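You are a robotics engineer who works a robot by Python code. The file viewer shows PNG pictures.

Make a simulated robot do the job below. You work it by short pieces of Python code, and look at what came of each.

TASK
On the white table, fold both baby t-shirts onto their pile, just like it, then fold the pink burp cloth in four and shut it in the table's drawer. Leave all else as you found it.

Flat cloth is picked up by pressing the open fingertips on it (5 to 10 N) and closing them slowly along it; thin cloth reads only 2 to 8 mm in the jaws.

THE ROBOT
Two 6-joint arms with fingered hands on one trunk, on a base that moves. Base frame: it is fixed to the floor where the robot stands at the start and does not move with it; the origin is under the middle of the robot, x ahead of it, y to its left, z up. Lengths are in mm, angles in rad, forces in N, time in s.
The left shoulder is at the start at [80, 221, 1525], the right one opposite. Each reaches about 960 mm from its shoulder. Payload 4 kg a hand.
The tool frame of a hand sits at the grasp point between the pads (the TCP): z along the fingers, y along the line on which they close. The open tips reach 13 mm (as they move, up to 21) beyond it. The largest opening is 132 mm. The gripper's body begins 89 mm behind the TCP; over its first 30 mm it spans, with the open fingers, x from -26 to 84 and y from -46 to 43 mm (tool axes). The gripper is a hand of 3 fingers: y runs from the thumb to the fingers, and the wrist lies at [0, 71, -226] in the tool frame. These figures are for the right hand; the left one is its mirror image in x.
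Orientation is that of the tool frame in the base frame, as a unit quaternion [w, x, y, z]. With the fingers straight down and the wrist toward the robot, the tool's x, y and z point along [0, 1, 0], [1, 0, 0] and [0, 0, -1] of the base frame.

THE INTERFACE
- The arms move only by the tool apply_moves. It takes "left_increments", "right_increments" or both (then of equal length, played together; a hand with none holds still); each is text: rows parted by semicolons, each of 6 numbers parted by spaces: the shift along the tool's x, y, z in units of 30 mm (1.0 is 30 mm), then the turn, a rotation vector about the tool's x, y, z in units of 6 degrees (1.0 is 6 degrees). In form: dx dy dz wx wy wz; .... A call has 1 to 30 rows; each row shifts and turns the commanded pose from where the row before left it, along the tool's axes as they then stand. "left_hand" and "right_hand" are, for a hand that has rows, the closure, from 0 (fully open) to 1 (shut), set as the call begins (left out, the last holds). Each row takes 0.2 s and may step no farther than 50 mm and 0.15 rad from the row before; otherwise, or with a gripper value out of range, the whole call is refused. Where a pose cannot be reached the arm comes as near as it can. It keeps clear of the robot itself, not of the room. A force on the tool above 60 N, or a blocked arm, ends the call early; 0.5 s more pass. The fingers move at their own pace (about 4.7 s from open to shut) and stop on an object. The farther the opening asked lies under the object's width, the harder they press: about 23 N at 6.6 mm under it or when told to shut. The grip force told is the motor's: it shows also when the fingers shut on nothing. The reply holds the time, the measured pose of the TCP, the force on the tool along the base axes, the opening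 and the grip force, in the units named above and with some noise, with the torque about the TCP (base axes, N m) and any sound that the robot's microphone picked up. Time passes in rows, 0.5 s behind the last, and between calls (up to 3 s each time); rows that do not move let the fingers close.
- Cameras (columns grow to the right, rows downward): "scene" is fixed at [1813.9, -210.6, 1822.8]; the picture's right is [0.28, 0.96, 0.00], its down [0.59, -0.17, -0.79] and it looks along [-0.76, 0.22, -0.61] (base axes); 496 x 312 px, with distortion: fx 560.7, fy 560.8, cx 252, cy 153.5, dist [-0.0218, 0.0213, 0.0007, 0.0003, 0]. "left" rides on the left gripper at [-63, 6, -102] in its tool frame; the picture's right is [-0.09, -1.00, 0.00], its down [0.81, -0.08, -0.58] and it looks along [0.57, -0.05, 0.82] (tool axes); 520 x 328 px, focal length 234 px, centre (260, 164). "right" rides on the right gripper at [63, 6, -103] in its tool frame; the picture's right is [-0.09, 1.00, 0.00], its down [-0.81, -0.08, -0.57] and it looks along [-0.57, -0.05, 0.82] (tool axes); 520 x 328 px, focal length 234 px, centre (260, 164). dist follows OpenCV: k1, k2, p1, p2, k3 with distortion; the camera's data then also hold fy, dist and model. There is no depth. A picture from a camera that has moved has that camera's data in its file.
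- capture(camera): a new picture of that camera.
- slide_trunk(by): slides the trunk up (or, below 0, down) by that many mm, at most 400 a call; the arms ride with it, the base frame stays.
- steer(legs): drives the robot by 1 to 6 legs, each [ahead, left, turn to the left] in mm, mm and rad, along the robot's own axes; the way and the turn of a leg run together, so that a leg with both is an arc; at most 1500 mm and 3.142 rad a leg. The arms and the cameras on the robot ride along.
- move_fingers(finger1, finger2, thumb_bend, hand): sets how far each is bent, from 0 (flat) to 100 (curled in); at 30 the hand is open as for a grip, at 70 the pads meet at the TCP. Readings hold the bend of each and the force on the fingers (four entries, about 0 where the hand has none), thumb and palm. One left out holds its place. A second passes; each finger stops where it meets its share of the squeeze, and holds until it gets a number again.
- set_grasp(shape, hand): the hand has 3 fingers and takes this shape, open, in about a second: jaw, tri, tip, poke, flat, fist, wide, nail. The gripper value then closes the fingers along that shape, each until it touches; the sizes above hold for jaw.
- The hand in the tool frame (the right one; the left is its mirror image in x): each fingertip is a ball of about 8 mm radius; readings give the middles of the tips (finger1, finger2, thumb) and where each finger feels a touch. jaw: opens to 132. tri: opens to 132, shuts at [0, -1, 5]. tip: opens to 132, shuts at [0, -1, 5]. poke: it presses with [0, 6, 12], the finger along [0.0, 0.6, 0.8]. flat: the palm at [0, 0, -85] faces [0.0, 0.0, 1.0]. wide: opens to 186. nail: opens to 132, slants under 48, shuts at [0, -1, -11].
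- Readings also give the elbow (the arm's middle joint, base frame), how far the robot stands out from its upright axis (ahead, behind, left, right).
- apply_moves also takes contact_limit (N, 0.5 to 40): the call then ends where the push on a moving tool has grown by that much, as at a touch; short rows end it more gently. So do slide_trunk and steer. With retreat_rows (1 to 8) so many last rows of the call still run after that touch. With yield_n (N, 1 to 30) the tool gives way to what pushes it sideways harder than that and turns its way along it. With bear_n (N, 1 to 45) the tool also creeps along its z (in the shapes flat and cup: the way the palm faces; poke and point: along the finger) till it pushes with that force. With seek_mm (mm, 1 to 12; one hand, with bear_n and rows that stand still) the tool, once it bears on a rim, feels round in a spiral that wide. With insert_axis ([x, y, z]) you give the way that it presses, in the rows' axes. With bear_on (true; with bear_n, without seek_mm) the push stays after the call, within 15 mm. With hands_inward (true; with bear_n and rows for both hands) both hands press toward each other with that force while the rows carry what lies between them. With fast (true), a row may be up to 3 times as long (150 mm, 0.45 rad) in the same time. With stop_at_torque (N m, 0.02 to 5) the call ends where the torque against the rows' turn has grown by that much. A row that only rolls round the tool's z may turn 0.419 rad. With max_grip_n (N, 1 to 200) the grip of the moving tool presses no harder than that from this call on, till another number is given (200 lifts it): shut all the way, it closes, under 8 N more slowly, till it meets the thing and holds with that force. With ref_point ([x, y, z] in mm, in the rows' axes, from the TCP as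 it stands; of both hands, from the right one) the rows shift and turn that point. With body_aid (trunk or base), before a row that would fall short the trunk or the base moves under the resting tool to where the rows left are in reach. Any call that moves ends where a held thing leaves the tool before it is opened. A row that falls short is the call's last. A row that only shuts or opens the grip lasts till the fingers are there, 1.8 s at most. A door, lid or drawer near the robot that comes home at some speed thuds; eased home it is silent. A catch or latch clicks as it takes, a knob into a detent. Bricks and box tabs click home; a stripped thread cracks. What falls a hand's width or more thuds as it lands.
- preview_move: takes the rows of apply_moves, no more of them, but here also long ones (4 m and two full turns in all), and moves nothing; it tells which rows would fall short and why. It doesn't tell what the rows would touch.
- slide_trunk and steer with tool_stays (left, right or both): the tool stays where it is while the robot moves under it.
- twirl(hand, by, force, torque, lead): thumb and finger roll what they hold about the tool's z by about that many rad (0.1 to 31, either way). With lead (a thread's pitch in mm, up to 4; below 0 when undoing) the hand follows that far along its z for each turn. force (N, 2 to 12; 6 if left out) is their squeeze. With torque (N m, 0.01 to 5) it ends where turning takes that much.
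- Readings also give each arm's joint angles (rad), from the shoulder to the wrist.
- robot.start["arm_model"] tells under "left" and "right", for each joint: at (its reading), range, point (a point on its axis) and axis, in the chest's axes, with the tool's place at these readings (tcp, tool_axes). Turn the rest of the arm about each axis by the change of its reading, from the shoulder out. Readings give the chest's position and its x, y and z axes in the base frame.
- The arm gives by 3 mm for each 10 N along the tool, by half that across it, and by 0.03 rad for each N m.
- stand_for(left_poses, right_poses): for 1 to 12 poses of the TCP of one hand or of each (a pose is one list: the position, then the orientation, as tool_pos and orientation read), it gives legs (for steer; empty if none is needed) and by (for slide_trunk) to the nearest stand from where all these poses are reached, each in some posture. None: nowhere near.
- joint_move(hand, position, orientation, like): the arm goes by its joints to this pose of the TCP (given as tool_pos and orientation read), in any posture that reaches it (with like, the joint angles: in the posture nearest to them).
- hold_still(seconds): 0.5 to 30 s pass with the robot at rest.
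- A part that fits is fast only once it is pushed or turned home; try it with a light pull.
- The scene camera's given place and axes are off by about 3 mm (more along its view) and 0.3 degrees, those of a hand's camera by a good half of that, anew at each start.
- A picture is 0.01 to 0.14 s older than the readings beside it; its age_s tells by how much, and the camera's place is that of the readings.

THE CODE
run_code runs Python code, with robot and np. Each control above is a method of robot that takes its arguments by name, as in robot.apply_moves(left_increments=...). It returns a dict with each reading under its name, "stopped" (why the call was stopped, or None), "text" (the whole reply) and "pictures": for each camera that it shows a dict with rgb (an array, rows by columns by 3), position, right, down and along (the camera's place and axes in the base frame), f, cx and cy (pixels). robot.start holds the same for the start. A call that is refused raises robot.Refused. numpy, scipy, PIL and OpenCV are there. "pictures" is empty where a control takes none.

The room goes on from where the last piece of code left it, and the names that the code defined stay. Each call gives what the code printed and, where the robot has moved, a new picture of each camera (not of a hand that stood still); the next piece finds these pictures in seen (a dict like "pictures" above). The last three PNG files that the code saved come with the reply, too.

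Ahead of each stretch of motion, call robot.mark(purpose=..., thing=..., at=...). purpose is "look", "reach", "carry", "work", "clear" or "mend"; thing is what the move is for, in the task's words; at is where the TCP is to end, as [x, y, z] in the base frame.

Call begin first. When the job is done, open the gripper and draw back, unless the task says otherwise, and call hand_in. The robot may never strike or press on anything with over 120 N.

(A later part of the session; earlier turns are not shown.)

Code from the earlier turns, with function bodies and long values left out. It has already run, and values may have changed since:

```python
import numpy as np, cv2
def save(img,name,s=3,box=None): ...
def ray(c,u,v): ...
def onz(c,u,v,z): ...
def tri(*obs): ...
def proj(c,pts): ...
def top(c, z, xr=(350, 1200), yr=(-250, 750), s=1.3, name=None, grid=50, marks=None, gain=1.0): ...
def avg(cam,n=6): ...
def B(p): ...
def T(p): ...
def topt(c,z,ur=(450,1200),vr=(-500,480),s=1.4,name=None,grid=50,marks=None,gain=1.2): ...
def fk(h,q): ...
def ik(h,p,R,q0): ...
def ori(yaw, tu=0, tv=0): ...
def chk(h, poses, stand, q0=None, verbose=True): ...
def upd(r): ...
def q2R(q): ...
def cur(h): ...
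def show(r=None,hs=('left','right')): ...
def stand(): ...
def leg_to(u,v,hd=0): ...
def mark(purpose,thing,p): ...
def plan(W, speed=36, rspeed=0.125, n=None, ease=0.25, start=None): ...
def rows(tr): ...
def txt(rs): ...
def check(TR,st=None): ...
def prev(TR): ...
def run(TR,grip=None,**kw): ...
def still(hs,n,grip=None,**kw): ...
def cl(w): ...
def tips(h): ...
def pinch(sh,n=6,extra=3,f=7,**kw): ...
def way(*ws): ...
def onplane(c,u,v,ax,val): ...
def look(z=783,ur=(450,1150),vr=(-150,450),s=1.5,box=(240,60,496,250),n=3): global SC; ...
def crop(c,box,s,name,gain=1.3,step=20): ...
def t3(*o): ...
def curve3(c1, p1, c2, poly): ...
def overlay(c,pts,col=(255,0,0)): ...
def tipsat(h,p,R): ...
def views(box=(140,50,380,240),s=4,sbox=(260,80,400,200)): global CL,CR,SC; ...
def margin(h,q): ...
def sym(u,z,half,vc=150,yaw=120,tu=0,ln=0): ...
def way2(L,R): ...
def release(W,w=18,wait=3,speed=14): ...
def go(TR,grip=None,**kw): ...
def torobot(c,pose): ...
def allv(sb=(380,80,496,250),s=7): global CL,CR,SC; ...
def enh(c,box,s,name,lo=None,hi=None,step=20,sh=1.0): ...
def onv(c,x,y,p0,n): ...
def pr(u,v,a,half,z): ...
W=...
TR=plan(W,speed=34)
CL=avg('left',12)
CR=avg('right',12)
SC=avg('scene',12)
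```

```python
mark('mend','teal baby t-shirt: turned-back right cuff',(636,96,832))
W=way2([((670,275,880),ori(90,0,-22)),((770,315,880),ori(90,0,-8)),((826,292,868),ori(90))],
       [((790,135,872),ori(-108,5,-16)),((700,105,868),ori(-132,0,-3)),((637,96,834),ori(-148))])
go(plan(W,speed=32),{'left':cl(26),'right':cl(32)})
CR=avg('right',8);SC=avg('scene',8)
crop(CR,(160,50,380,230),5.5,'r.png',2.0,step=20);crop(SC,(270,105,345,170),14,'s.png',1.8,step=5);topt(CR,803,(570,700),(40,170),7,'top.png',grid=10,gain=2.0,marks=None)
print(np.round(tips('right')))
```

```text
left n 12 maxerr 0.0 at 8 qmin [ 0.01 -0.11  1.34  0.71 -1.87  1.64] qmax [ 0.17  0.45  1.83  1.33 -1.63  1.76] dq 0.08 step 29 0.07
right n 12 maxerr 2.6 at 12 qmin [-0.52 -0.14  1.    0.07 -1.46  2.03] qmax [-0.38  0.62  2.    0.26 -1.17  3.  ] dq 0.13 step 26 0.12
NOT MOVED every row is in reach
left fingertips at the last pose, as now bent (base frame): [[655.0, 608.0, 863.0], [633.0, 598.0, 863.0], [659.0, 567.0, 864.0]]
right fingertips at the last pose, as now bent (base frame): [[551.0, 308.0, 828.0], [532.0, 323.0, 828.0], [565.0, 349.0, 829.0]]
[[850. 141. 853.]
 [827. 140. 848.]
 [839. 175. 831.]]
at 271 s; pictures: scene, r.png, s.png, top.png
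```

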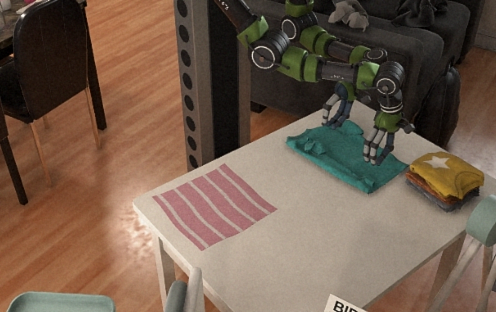

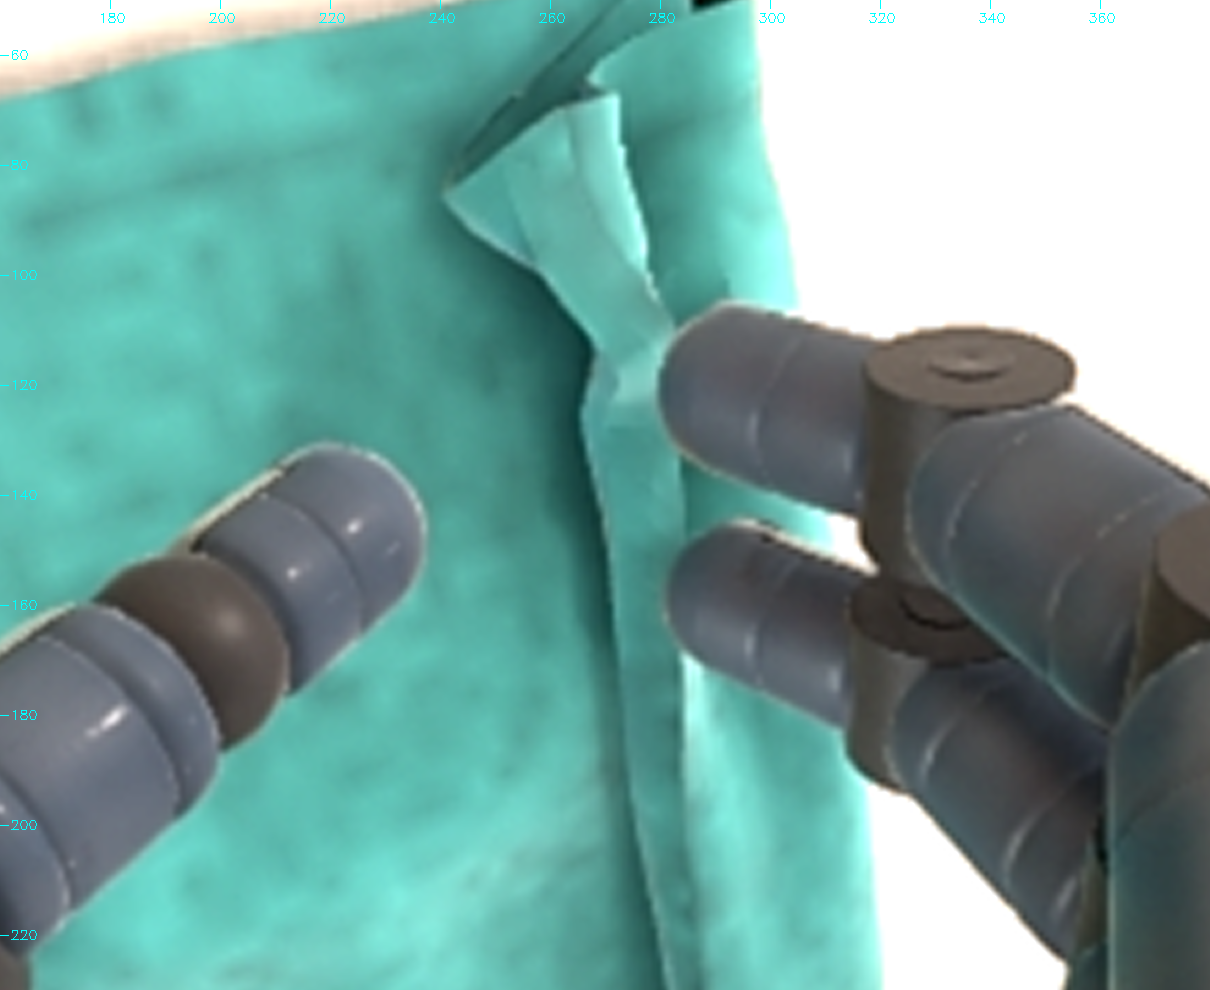

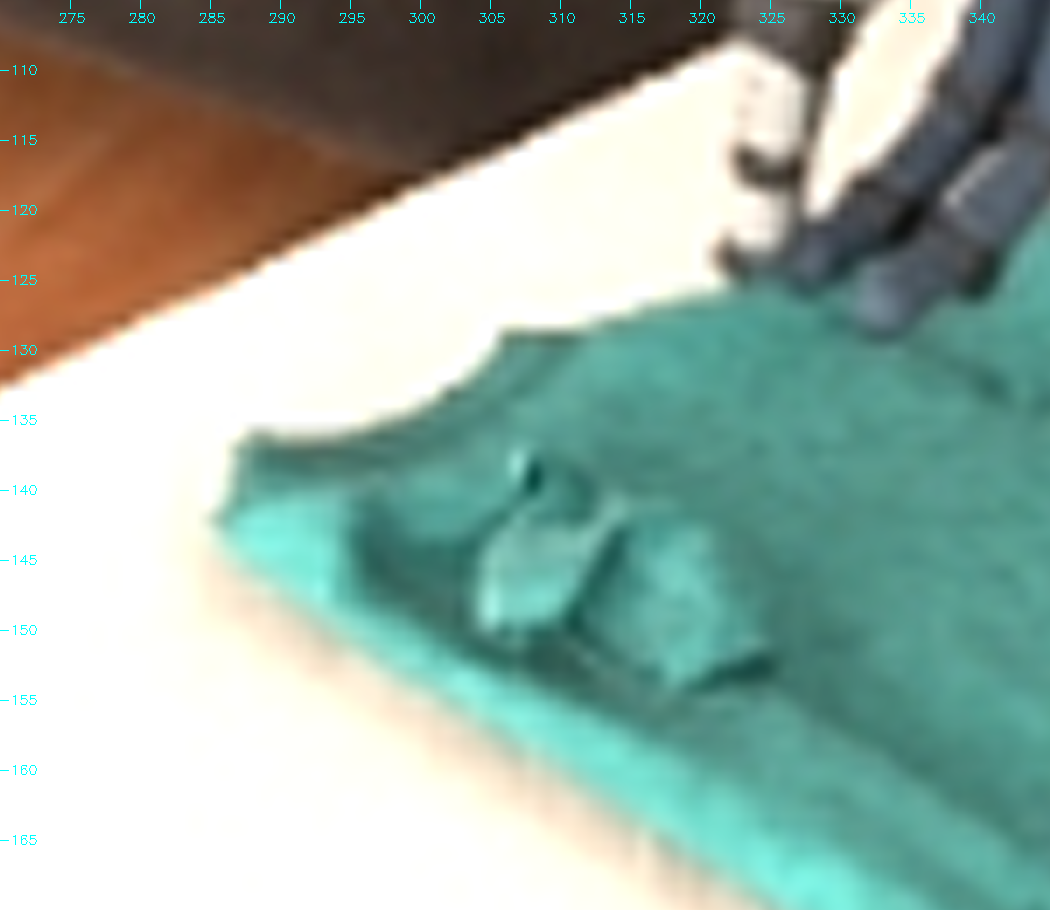

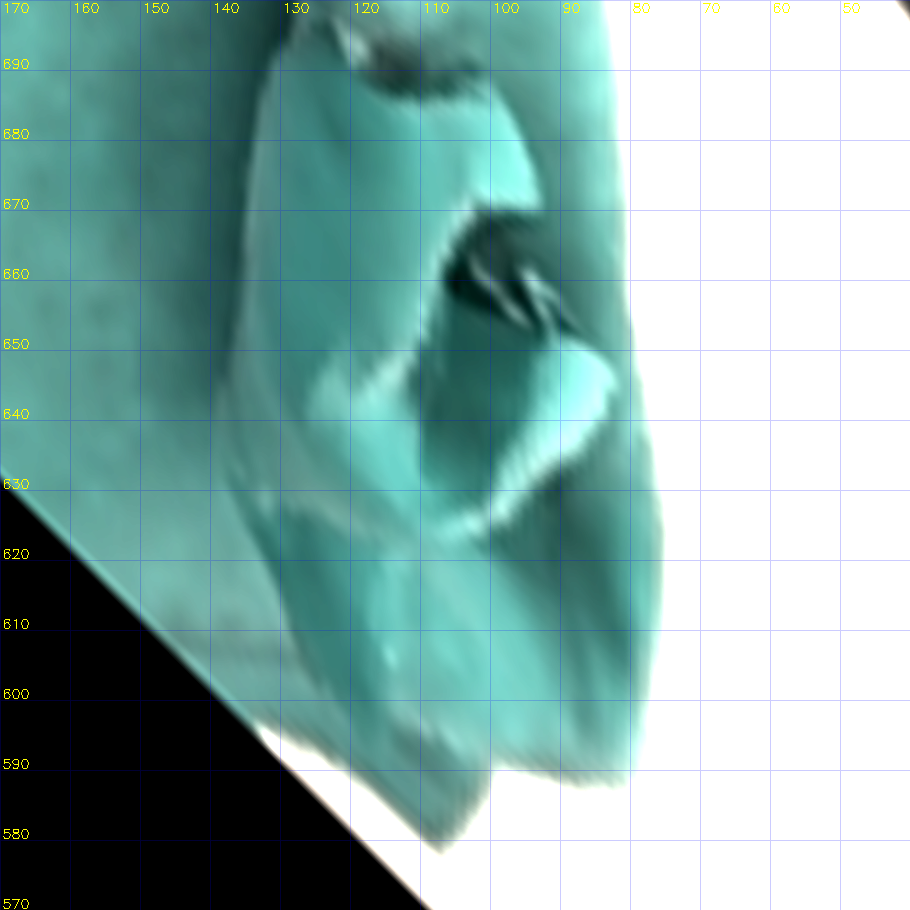

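```python
W=way2([((670,275,880),ori(90,0,-22)),((770,315,880),ori(90,0,-8)),((826,292,868),ori(90))],
       [((790,135,872),ori(-106,5,-16)),((700,105,868),ori(-126,0,-3)),((637,96,834),ori(-140))])
go(plan(W,speed=32),{'left':cl(26),'right':cl(32)})
CR=avg('right',8);SC=avg('scene',8)
crop(CR,(160,50,380,230),5.5,'r.png',2.0,step=20);crop(SC,(270,105,345,170),14,'s.png',1.8,step=5);topt(CR,803,(570,700),(40,170),7,'top.png',grid=10,gain=2.0,marks=None)
print(np.round(tips('right')))
```

```text
left n 11 maxerr 0.0 at 9 qmin [ 0.01 -0.11  1.34  0.71 -1.87  1.64] qmax [ 0.17  0.45  1.84  1.33 -1.63  1.75] dq 0.09 step 35 0.07
right n 11 maxerr 0.0 at 5 qmin [-0.52 -0.14  1.    0.07 -1.47  2.03] qmax [-0.37  0.62  1.99  0.32 -1.19  2.85] dq 0.14 step 30 0.12
t 273.9 stopped: None []
left [826.  291.2 867.8] yaw 90 z [-0.01 -0.   -1.  ] F [-0.  -0.5  0. ] w 26.9 g 0.0 ff [0.1, 0.0, 0.0, 0.0, 0.1, 0.0] q [ 0.    0.47  1.32  0.71 -1.74  1.72]
right [637.3  95.4 833.4] yaw -140 z [ 0.    0.01 -1.  ] F [ 0.6 -0.1  0.5] w 31.1 g 0.0 ff [0.0, 0.1, 0.0, 0.0, 0.0, 0.0] q [-0.4  -0.14  2.    0.21 -1.18  2.83]
[[626.  71. 827.]
 [612.  88. 829.]
 [657. 111. 830.]]
at 274 s; pictures: scene, right, left, r.png, s.png, top.png
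```

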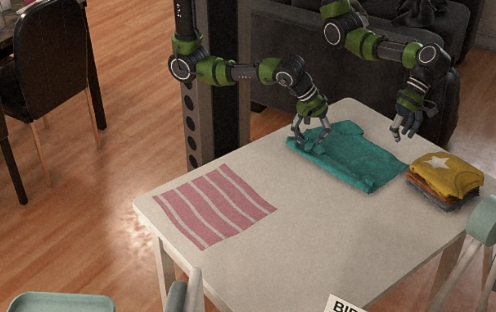

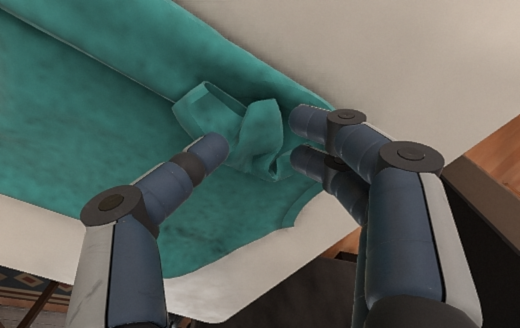

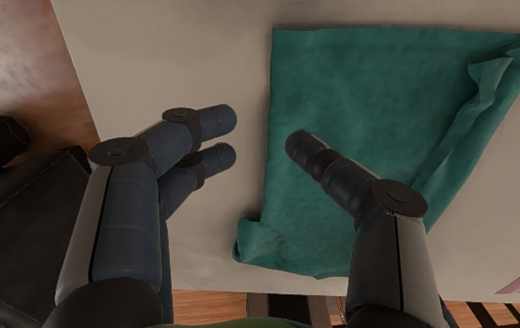

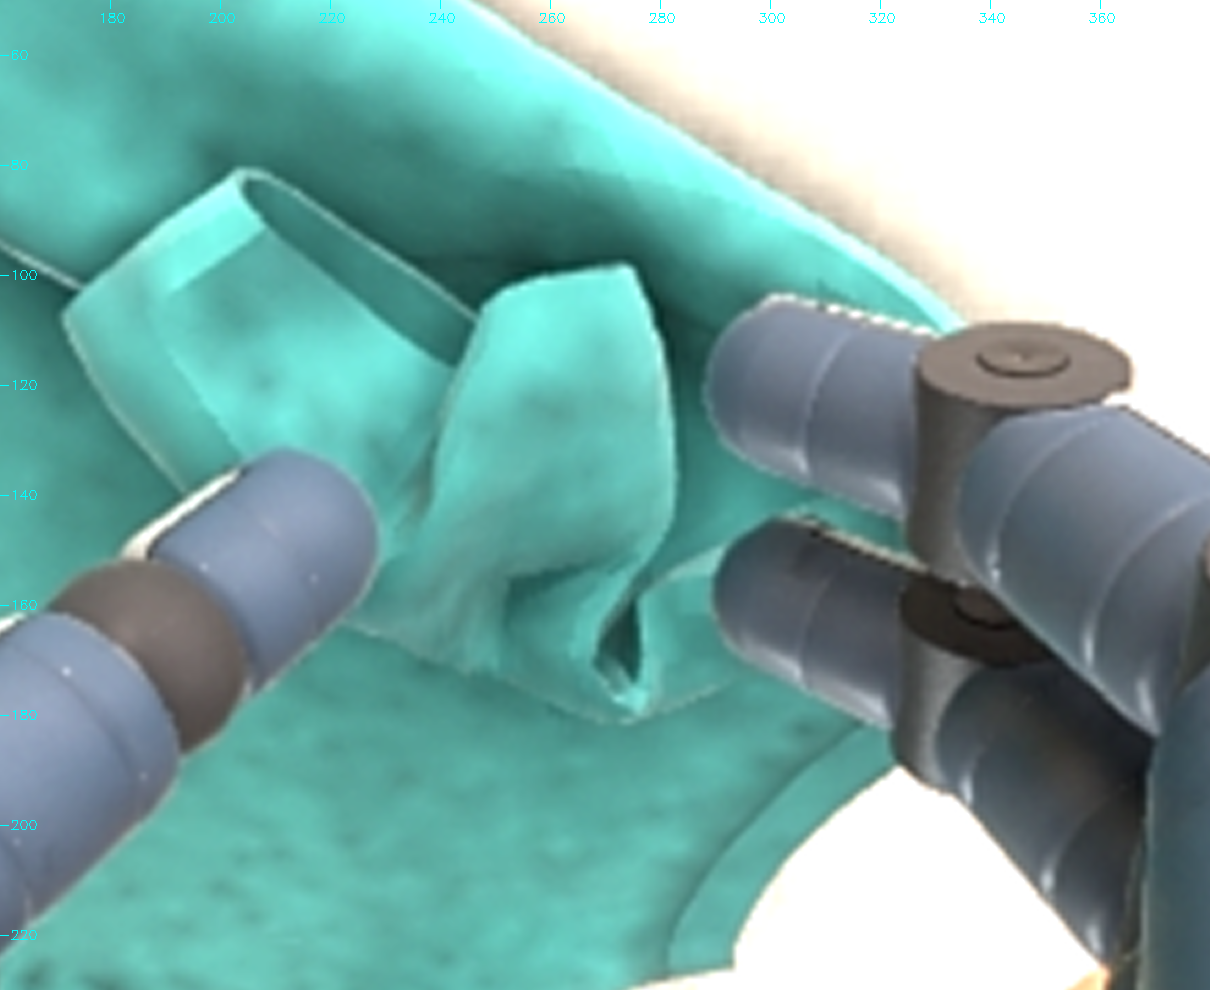

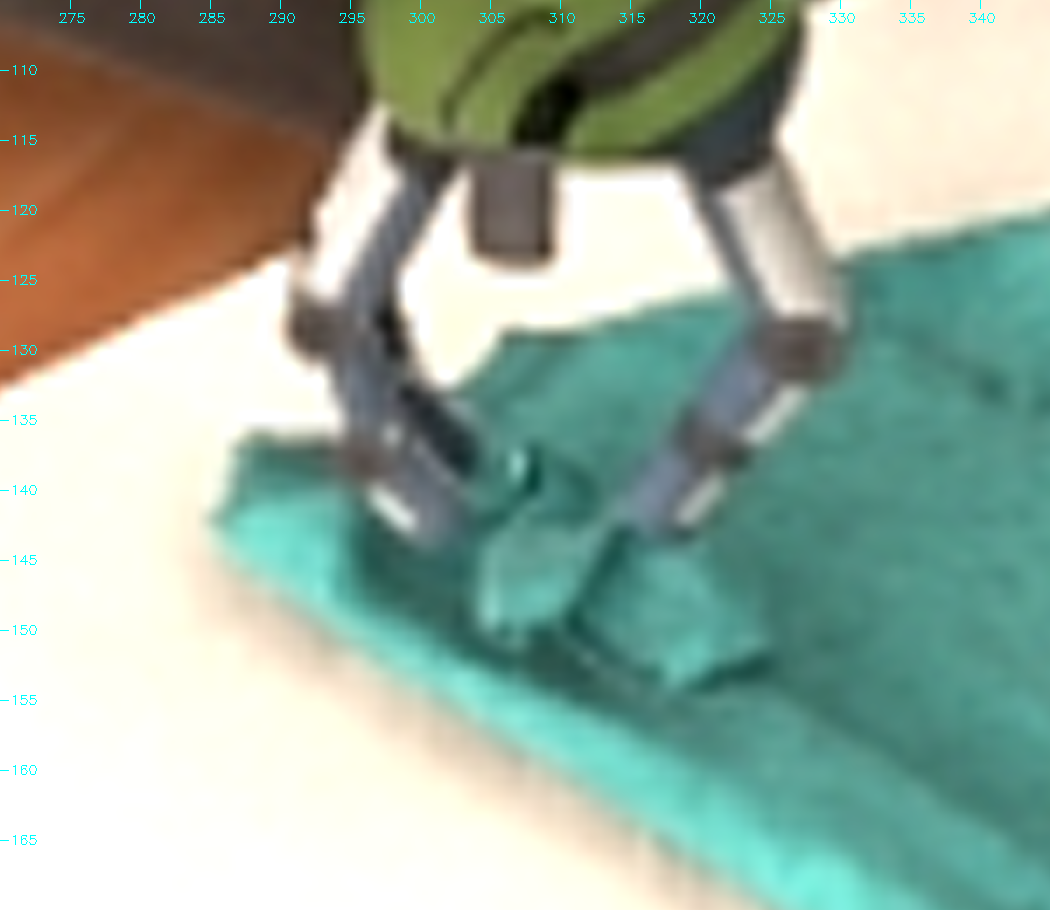

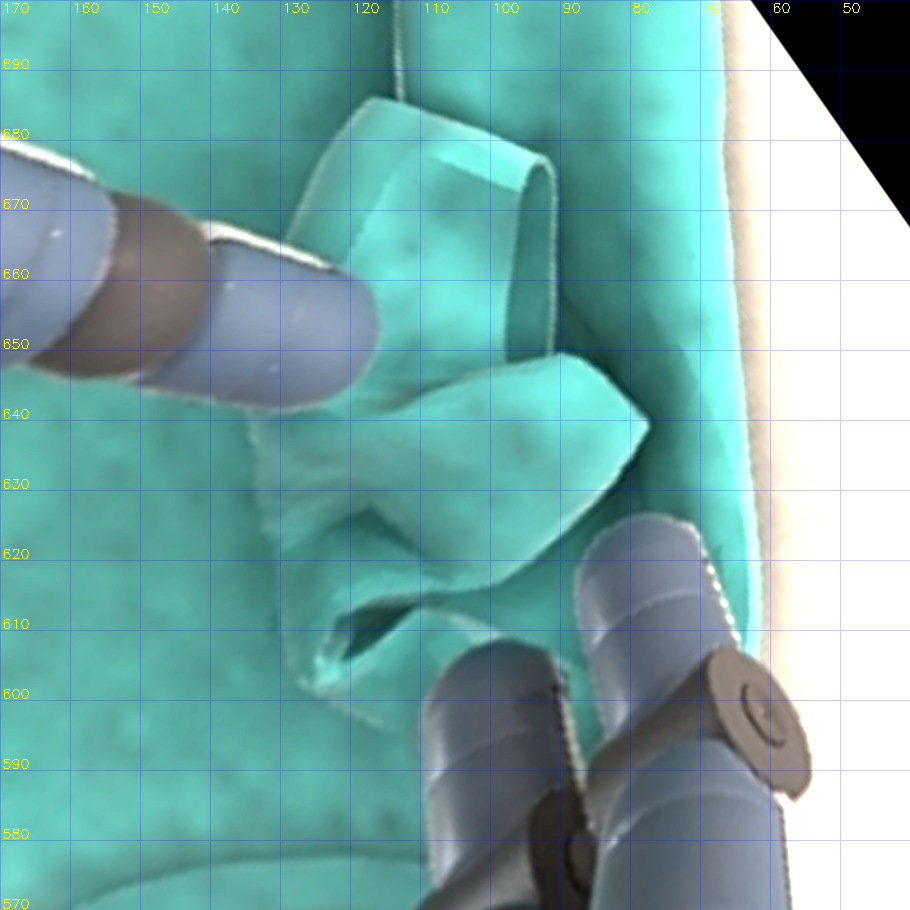

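```python
go(plan({'right':[((636,100,808),ori(-140))]},speed=14))
still(['right'],7,1.0)
go(plan({'right':[((635,118,832),ori(-132,0,-8))]},speed=12))
CR=avg('right',4);SC=avg('scene',6);CL=avg('left',4)
crop(CR,(140,30,400,240),4.6,'r.png',2.0,step=20);crop(SC,(270,105,345,170),14,'s.png',1.8,step=5);crop(CL,(300,120,500,300),5,'l.png',2.6)
```

```text
right n 3 maxerr 0.0 at 0 qmin [-0.43 -0.14  1.92  0.19 -1.18  2.84] qmax [-0.41 -0.14  1.99  0.21 -1.11  2.84] dq 0.03 step 10 0.00
t 274.9 stopped: None []
right [635.4  99.5 807.7] yaw -140 z [-0. -0. -1.] F [-0.1  0.   0.3] w 31.1 g 0.2 ff [0.1, 0.0, 0.0, 0.1, 0.0, 0.0] q [-0.42 -0.14  1.93  0.2  -1.12  2.84]
t 278.1 stopped: None []
right [635.4  99.5 807.7] yaw -140 z [-0. -0. -1.] F [ 0.3 -0.1  0.6] w 0.0 g 22.8 ff [0.1, 0.0, 0.0, 0.1, 0.0, 0.0] q [-0.42 -0.14  1.93  0.2  -1.12  2.84]
right n 4 maxerr 0.0 at 4 qmin [-0.53 -0.14  1.92  0.1  -1.28  2.8 ] qmax [-0.43 -0.07  1.93  0.2  -1.11  2.84] dq 0.05 step 9 0.06
t 279.4 stopped: None []
right [635.3 118.3 831.9] yaw -133 z [-0.   -0.13 -0.99] F [ 0.6  0.4 -1. ] w 0.0 g 23.0 ff [0.0, 0.0, 0.1, 0.1, 0.0, 0.0] q [-0.52 -0.06  1.93  0.11 -1.28  2.8 ]
at 279 s; pictures: scene, right, r.png, s.png, l.png
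```

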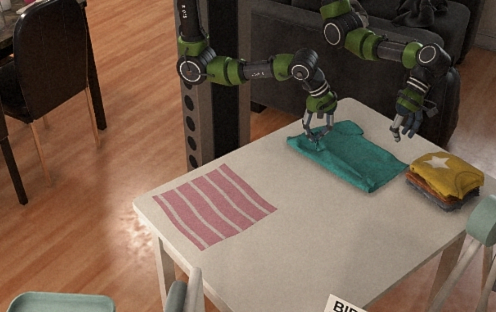

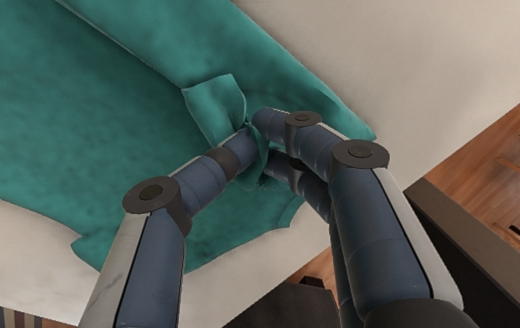

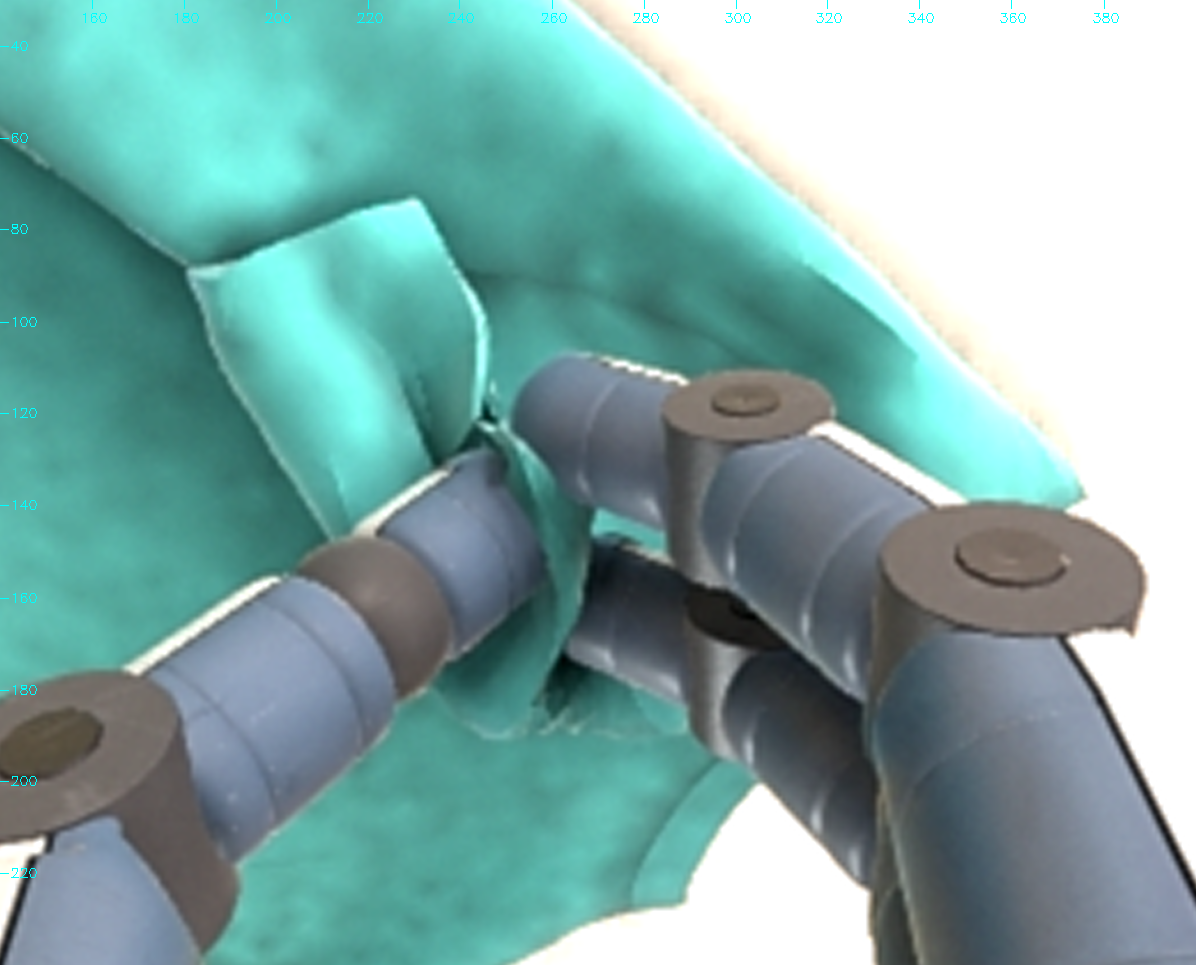

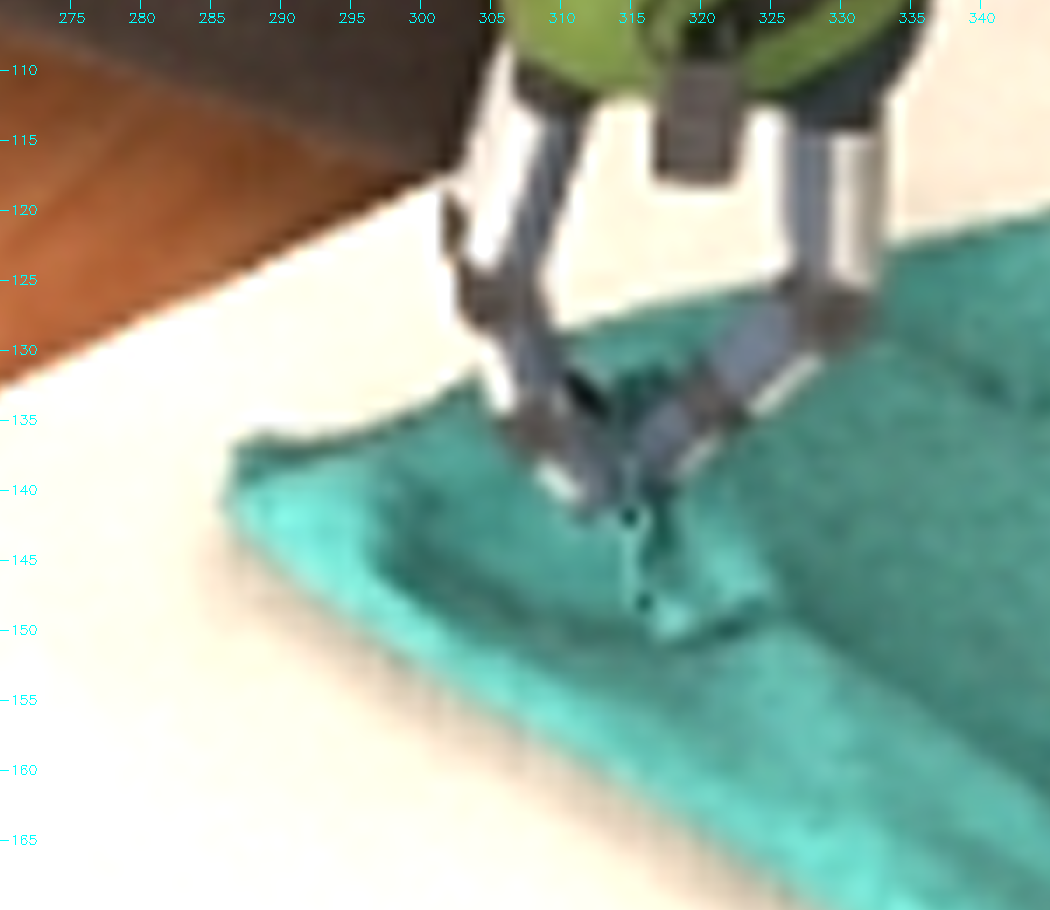

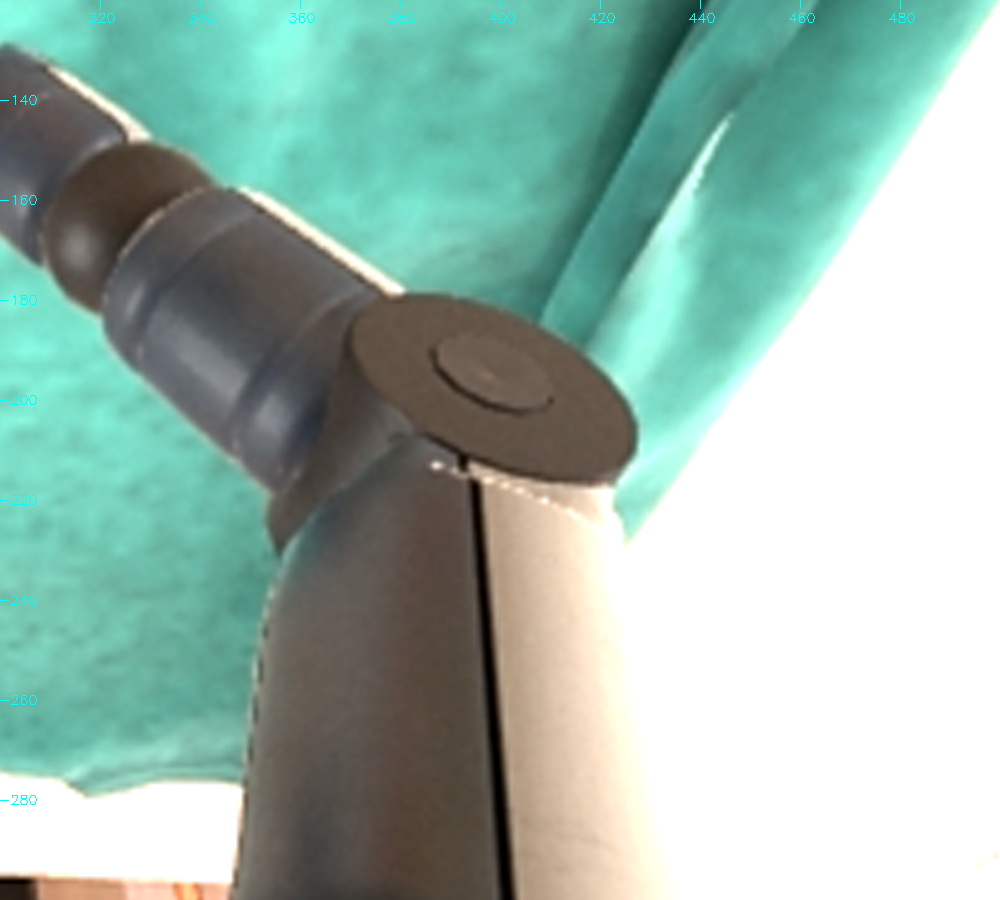

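```python
go(plan({'right':[((632,134,848),ori(-122,0,-22)),((627,156,838),ori(-110,0,-36)),((623,168,818),ori(-102,0,-44))]},speed=12))
CR=avg('right',4);SC=avg('scene',6);CL=avg('left',4)
crop(CR,(140,0,400,240),4.6,'r.png',2.0,step=20);crop(SC,(270,105,385,205),10,'s.png',1.8,step=5);topt(SC,790,(500,920),(0,360),2.8,'top.png',grid=20,gain=1.6)
```

```text
right n 9 maxerr 0.0 at 0 qmin [-0.84 -0.06  1.42 -0.15 -1.66  2.54] qmax [-0.53  0.27  1.93  0.11 -1.28  2.81] dq 0.09 step 10 0.12
t 282.1 stopped: None []
right [623.2 168.2 818. ] yaw -106 z [ 0.   -0.7  -0.72] F [ 1.8  2.1 -1.1] w 0.0 g 22.9 ff [0.1, 0.1, 0.0, 0.0, 0.0, 0.0] q [-0.83  0.27  1.42 -0.16 -1.66  2.54]
at 283 s; pictures: scene, right, r.png, s.png, top.png
```

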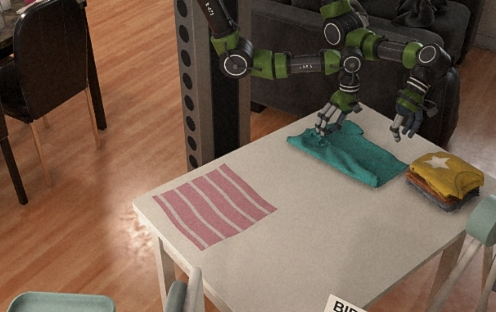

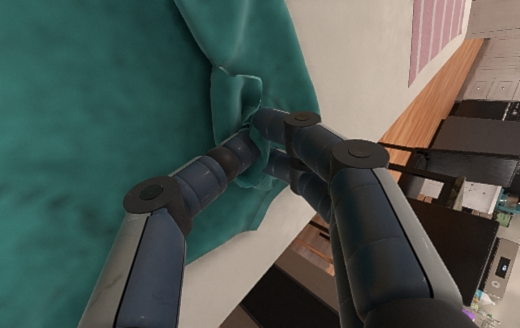

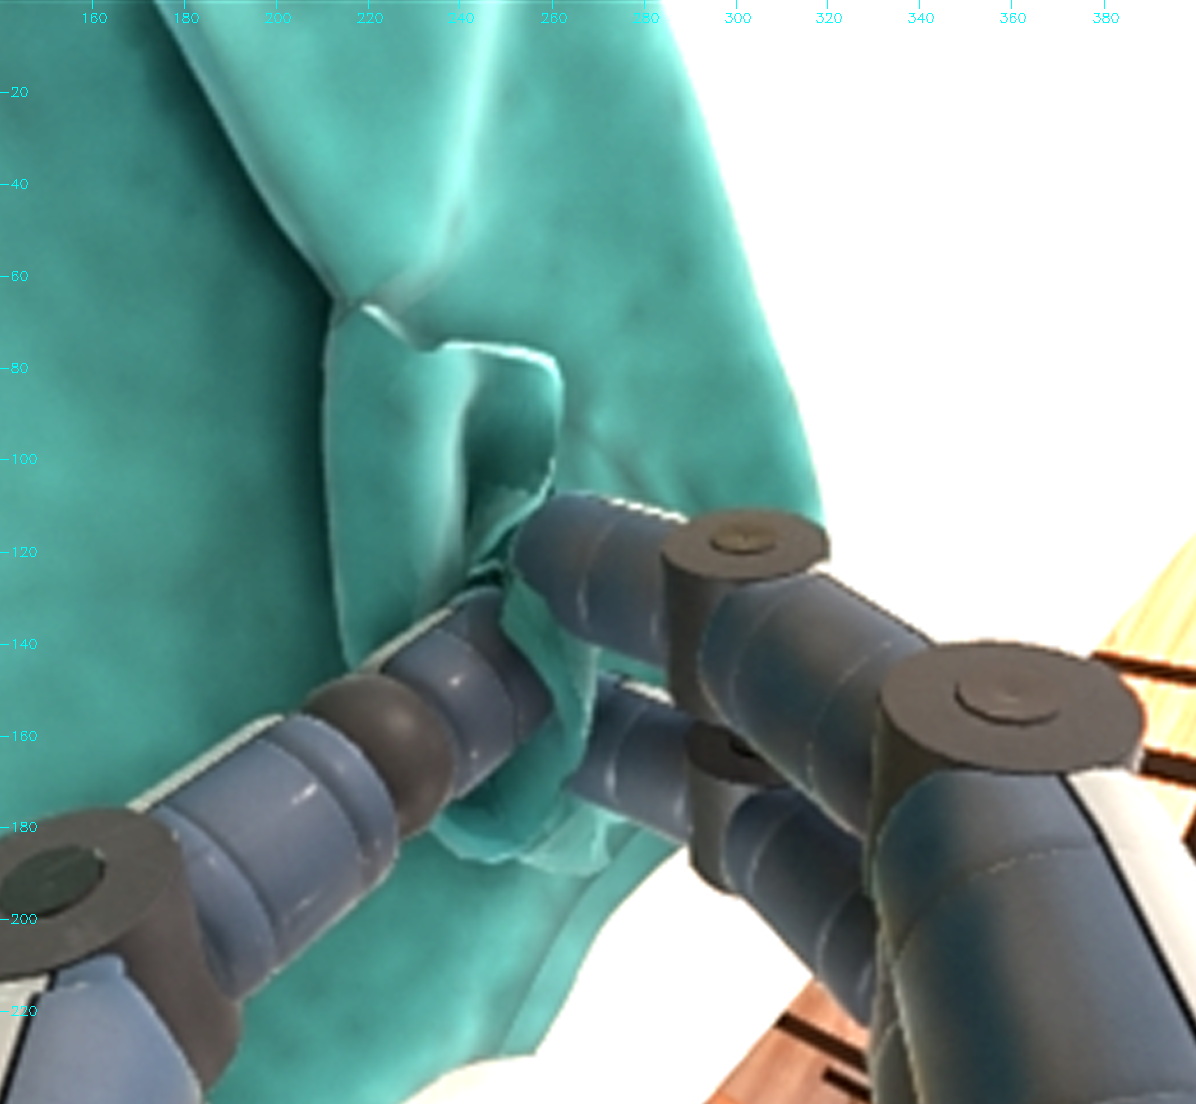

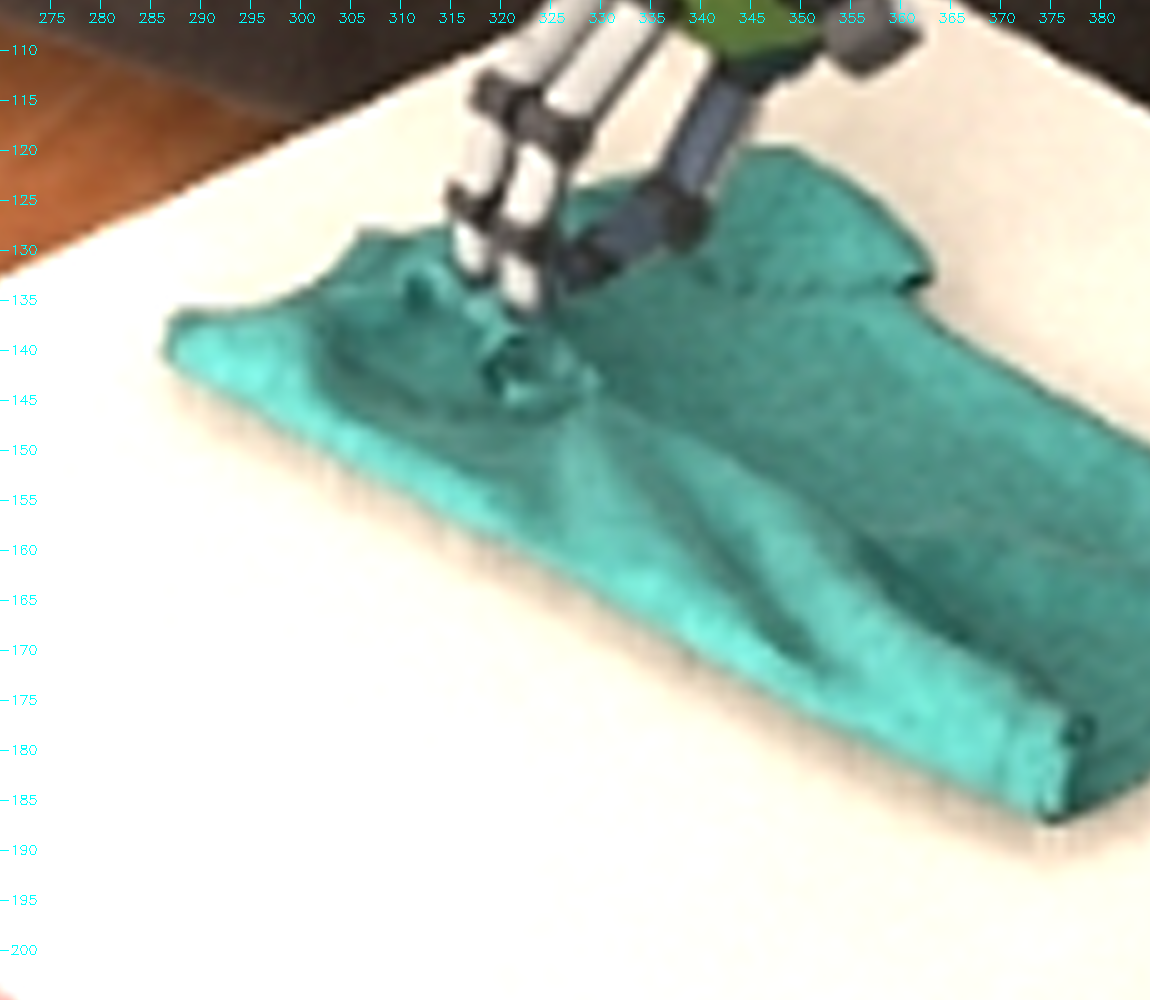

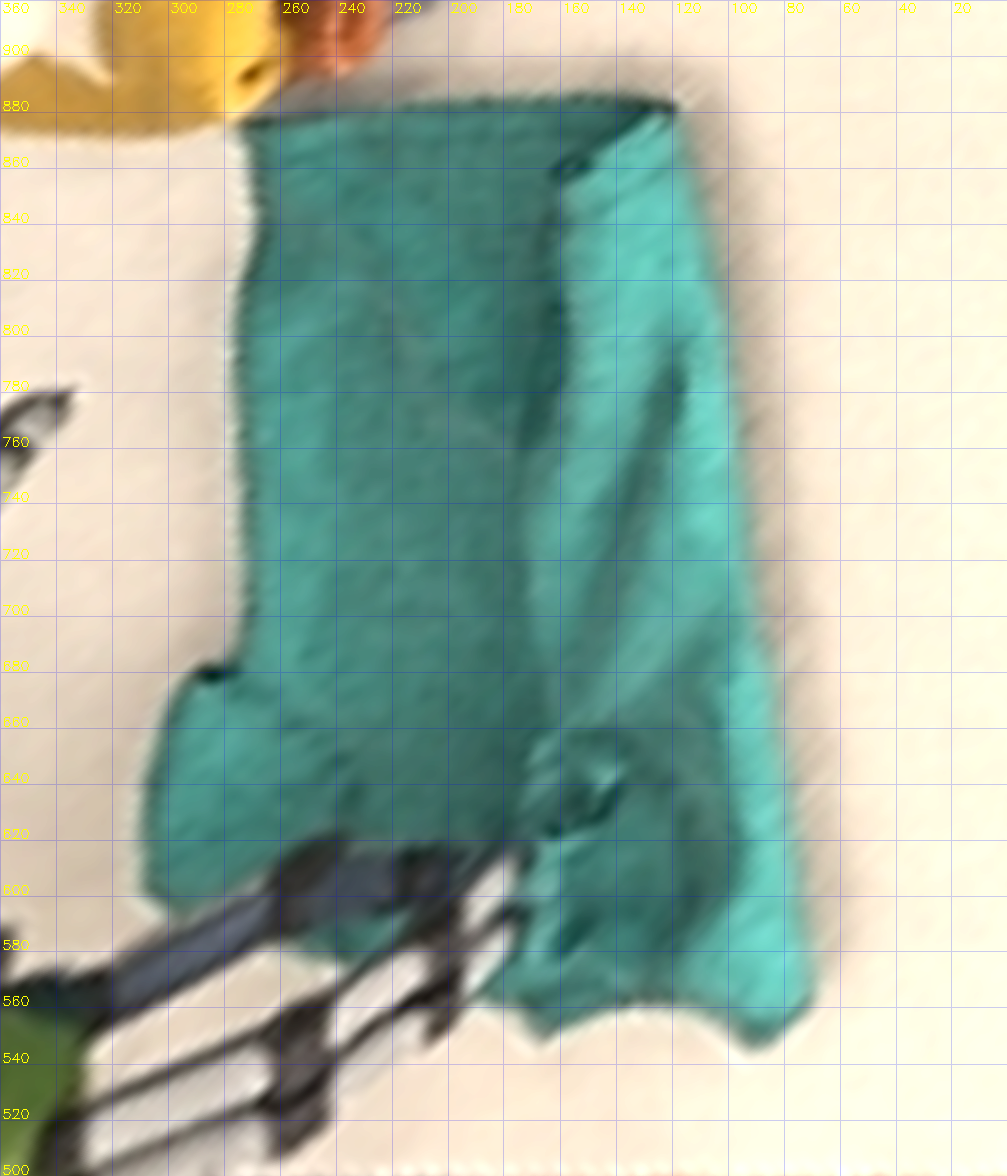

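```python
release({'right':[((624,186,832),ori(-102,0,-42)),((640,180,872),ori(-100,0,-20))]},w=30,wait=4,speed=16)
CR=avg('right',8);SC=avg('scene',8);CL=avg('left',4)
crop(CR,(160,20,400,240),5,'r.png',2.0,step=20);crop(SC,(270,105,385,205),10,'s.png',1.8,step=5);crop(CL,(180,0,520,300),3.5,'l.png',2.4)
```

```text
right n 10 maxerr 0.0 at 0 qmin [-0.85  0.19  1.42 -0.15 -1.68  2.44] qmax [-0.67  0.3   1.77  0.19 -1.65  2.56] dq 0.11 step 14 0.11
t 284.6 stopped: None ['right hand out of reach, approached as far as the arm can: row 5 (row 5: the arm would meet the other arm; short by 6.0 mm and 0.0 rad)']
right [622.9 170.1 818.8] yaw -106 z [-0.   -0.7  -0.72] F [ 1.3  2.5 -2. ] w 32.5 g 0.1 ff [0.0, 0.0, 0.0, 0.0, 0.0, 0.0] q [-0.83  0.27  1.42 -0.16 -1.67  2.54]
at 285 s; pictures: scene, right, r.png, s.png, l.png
```

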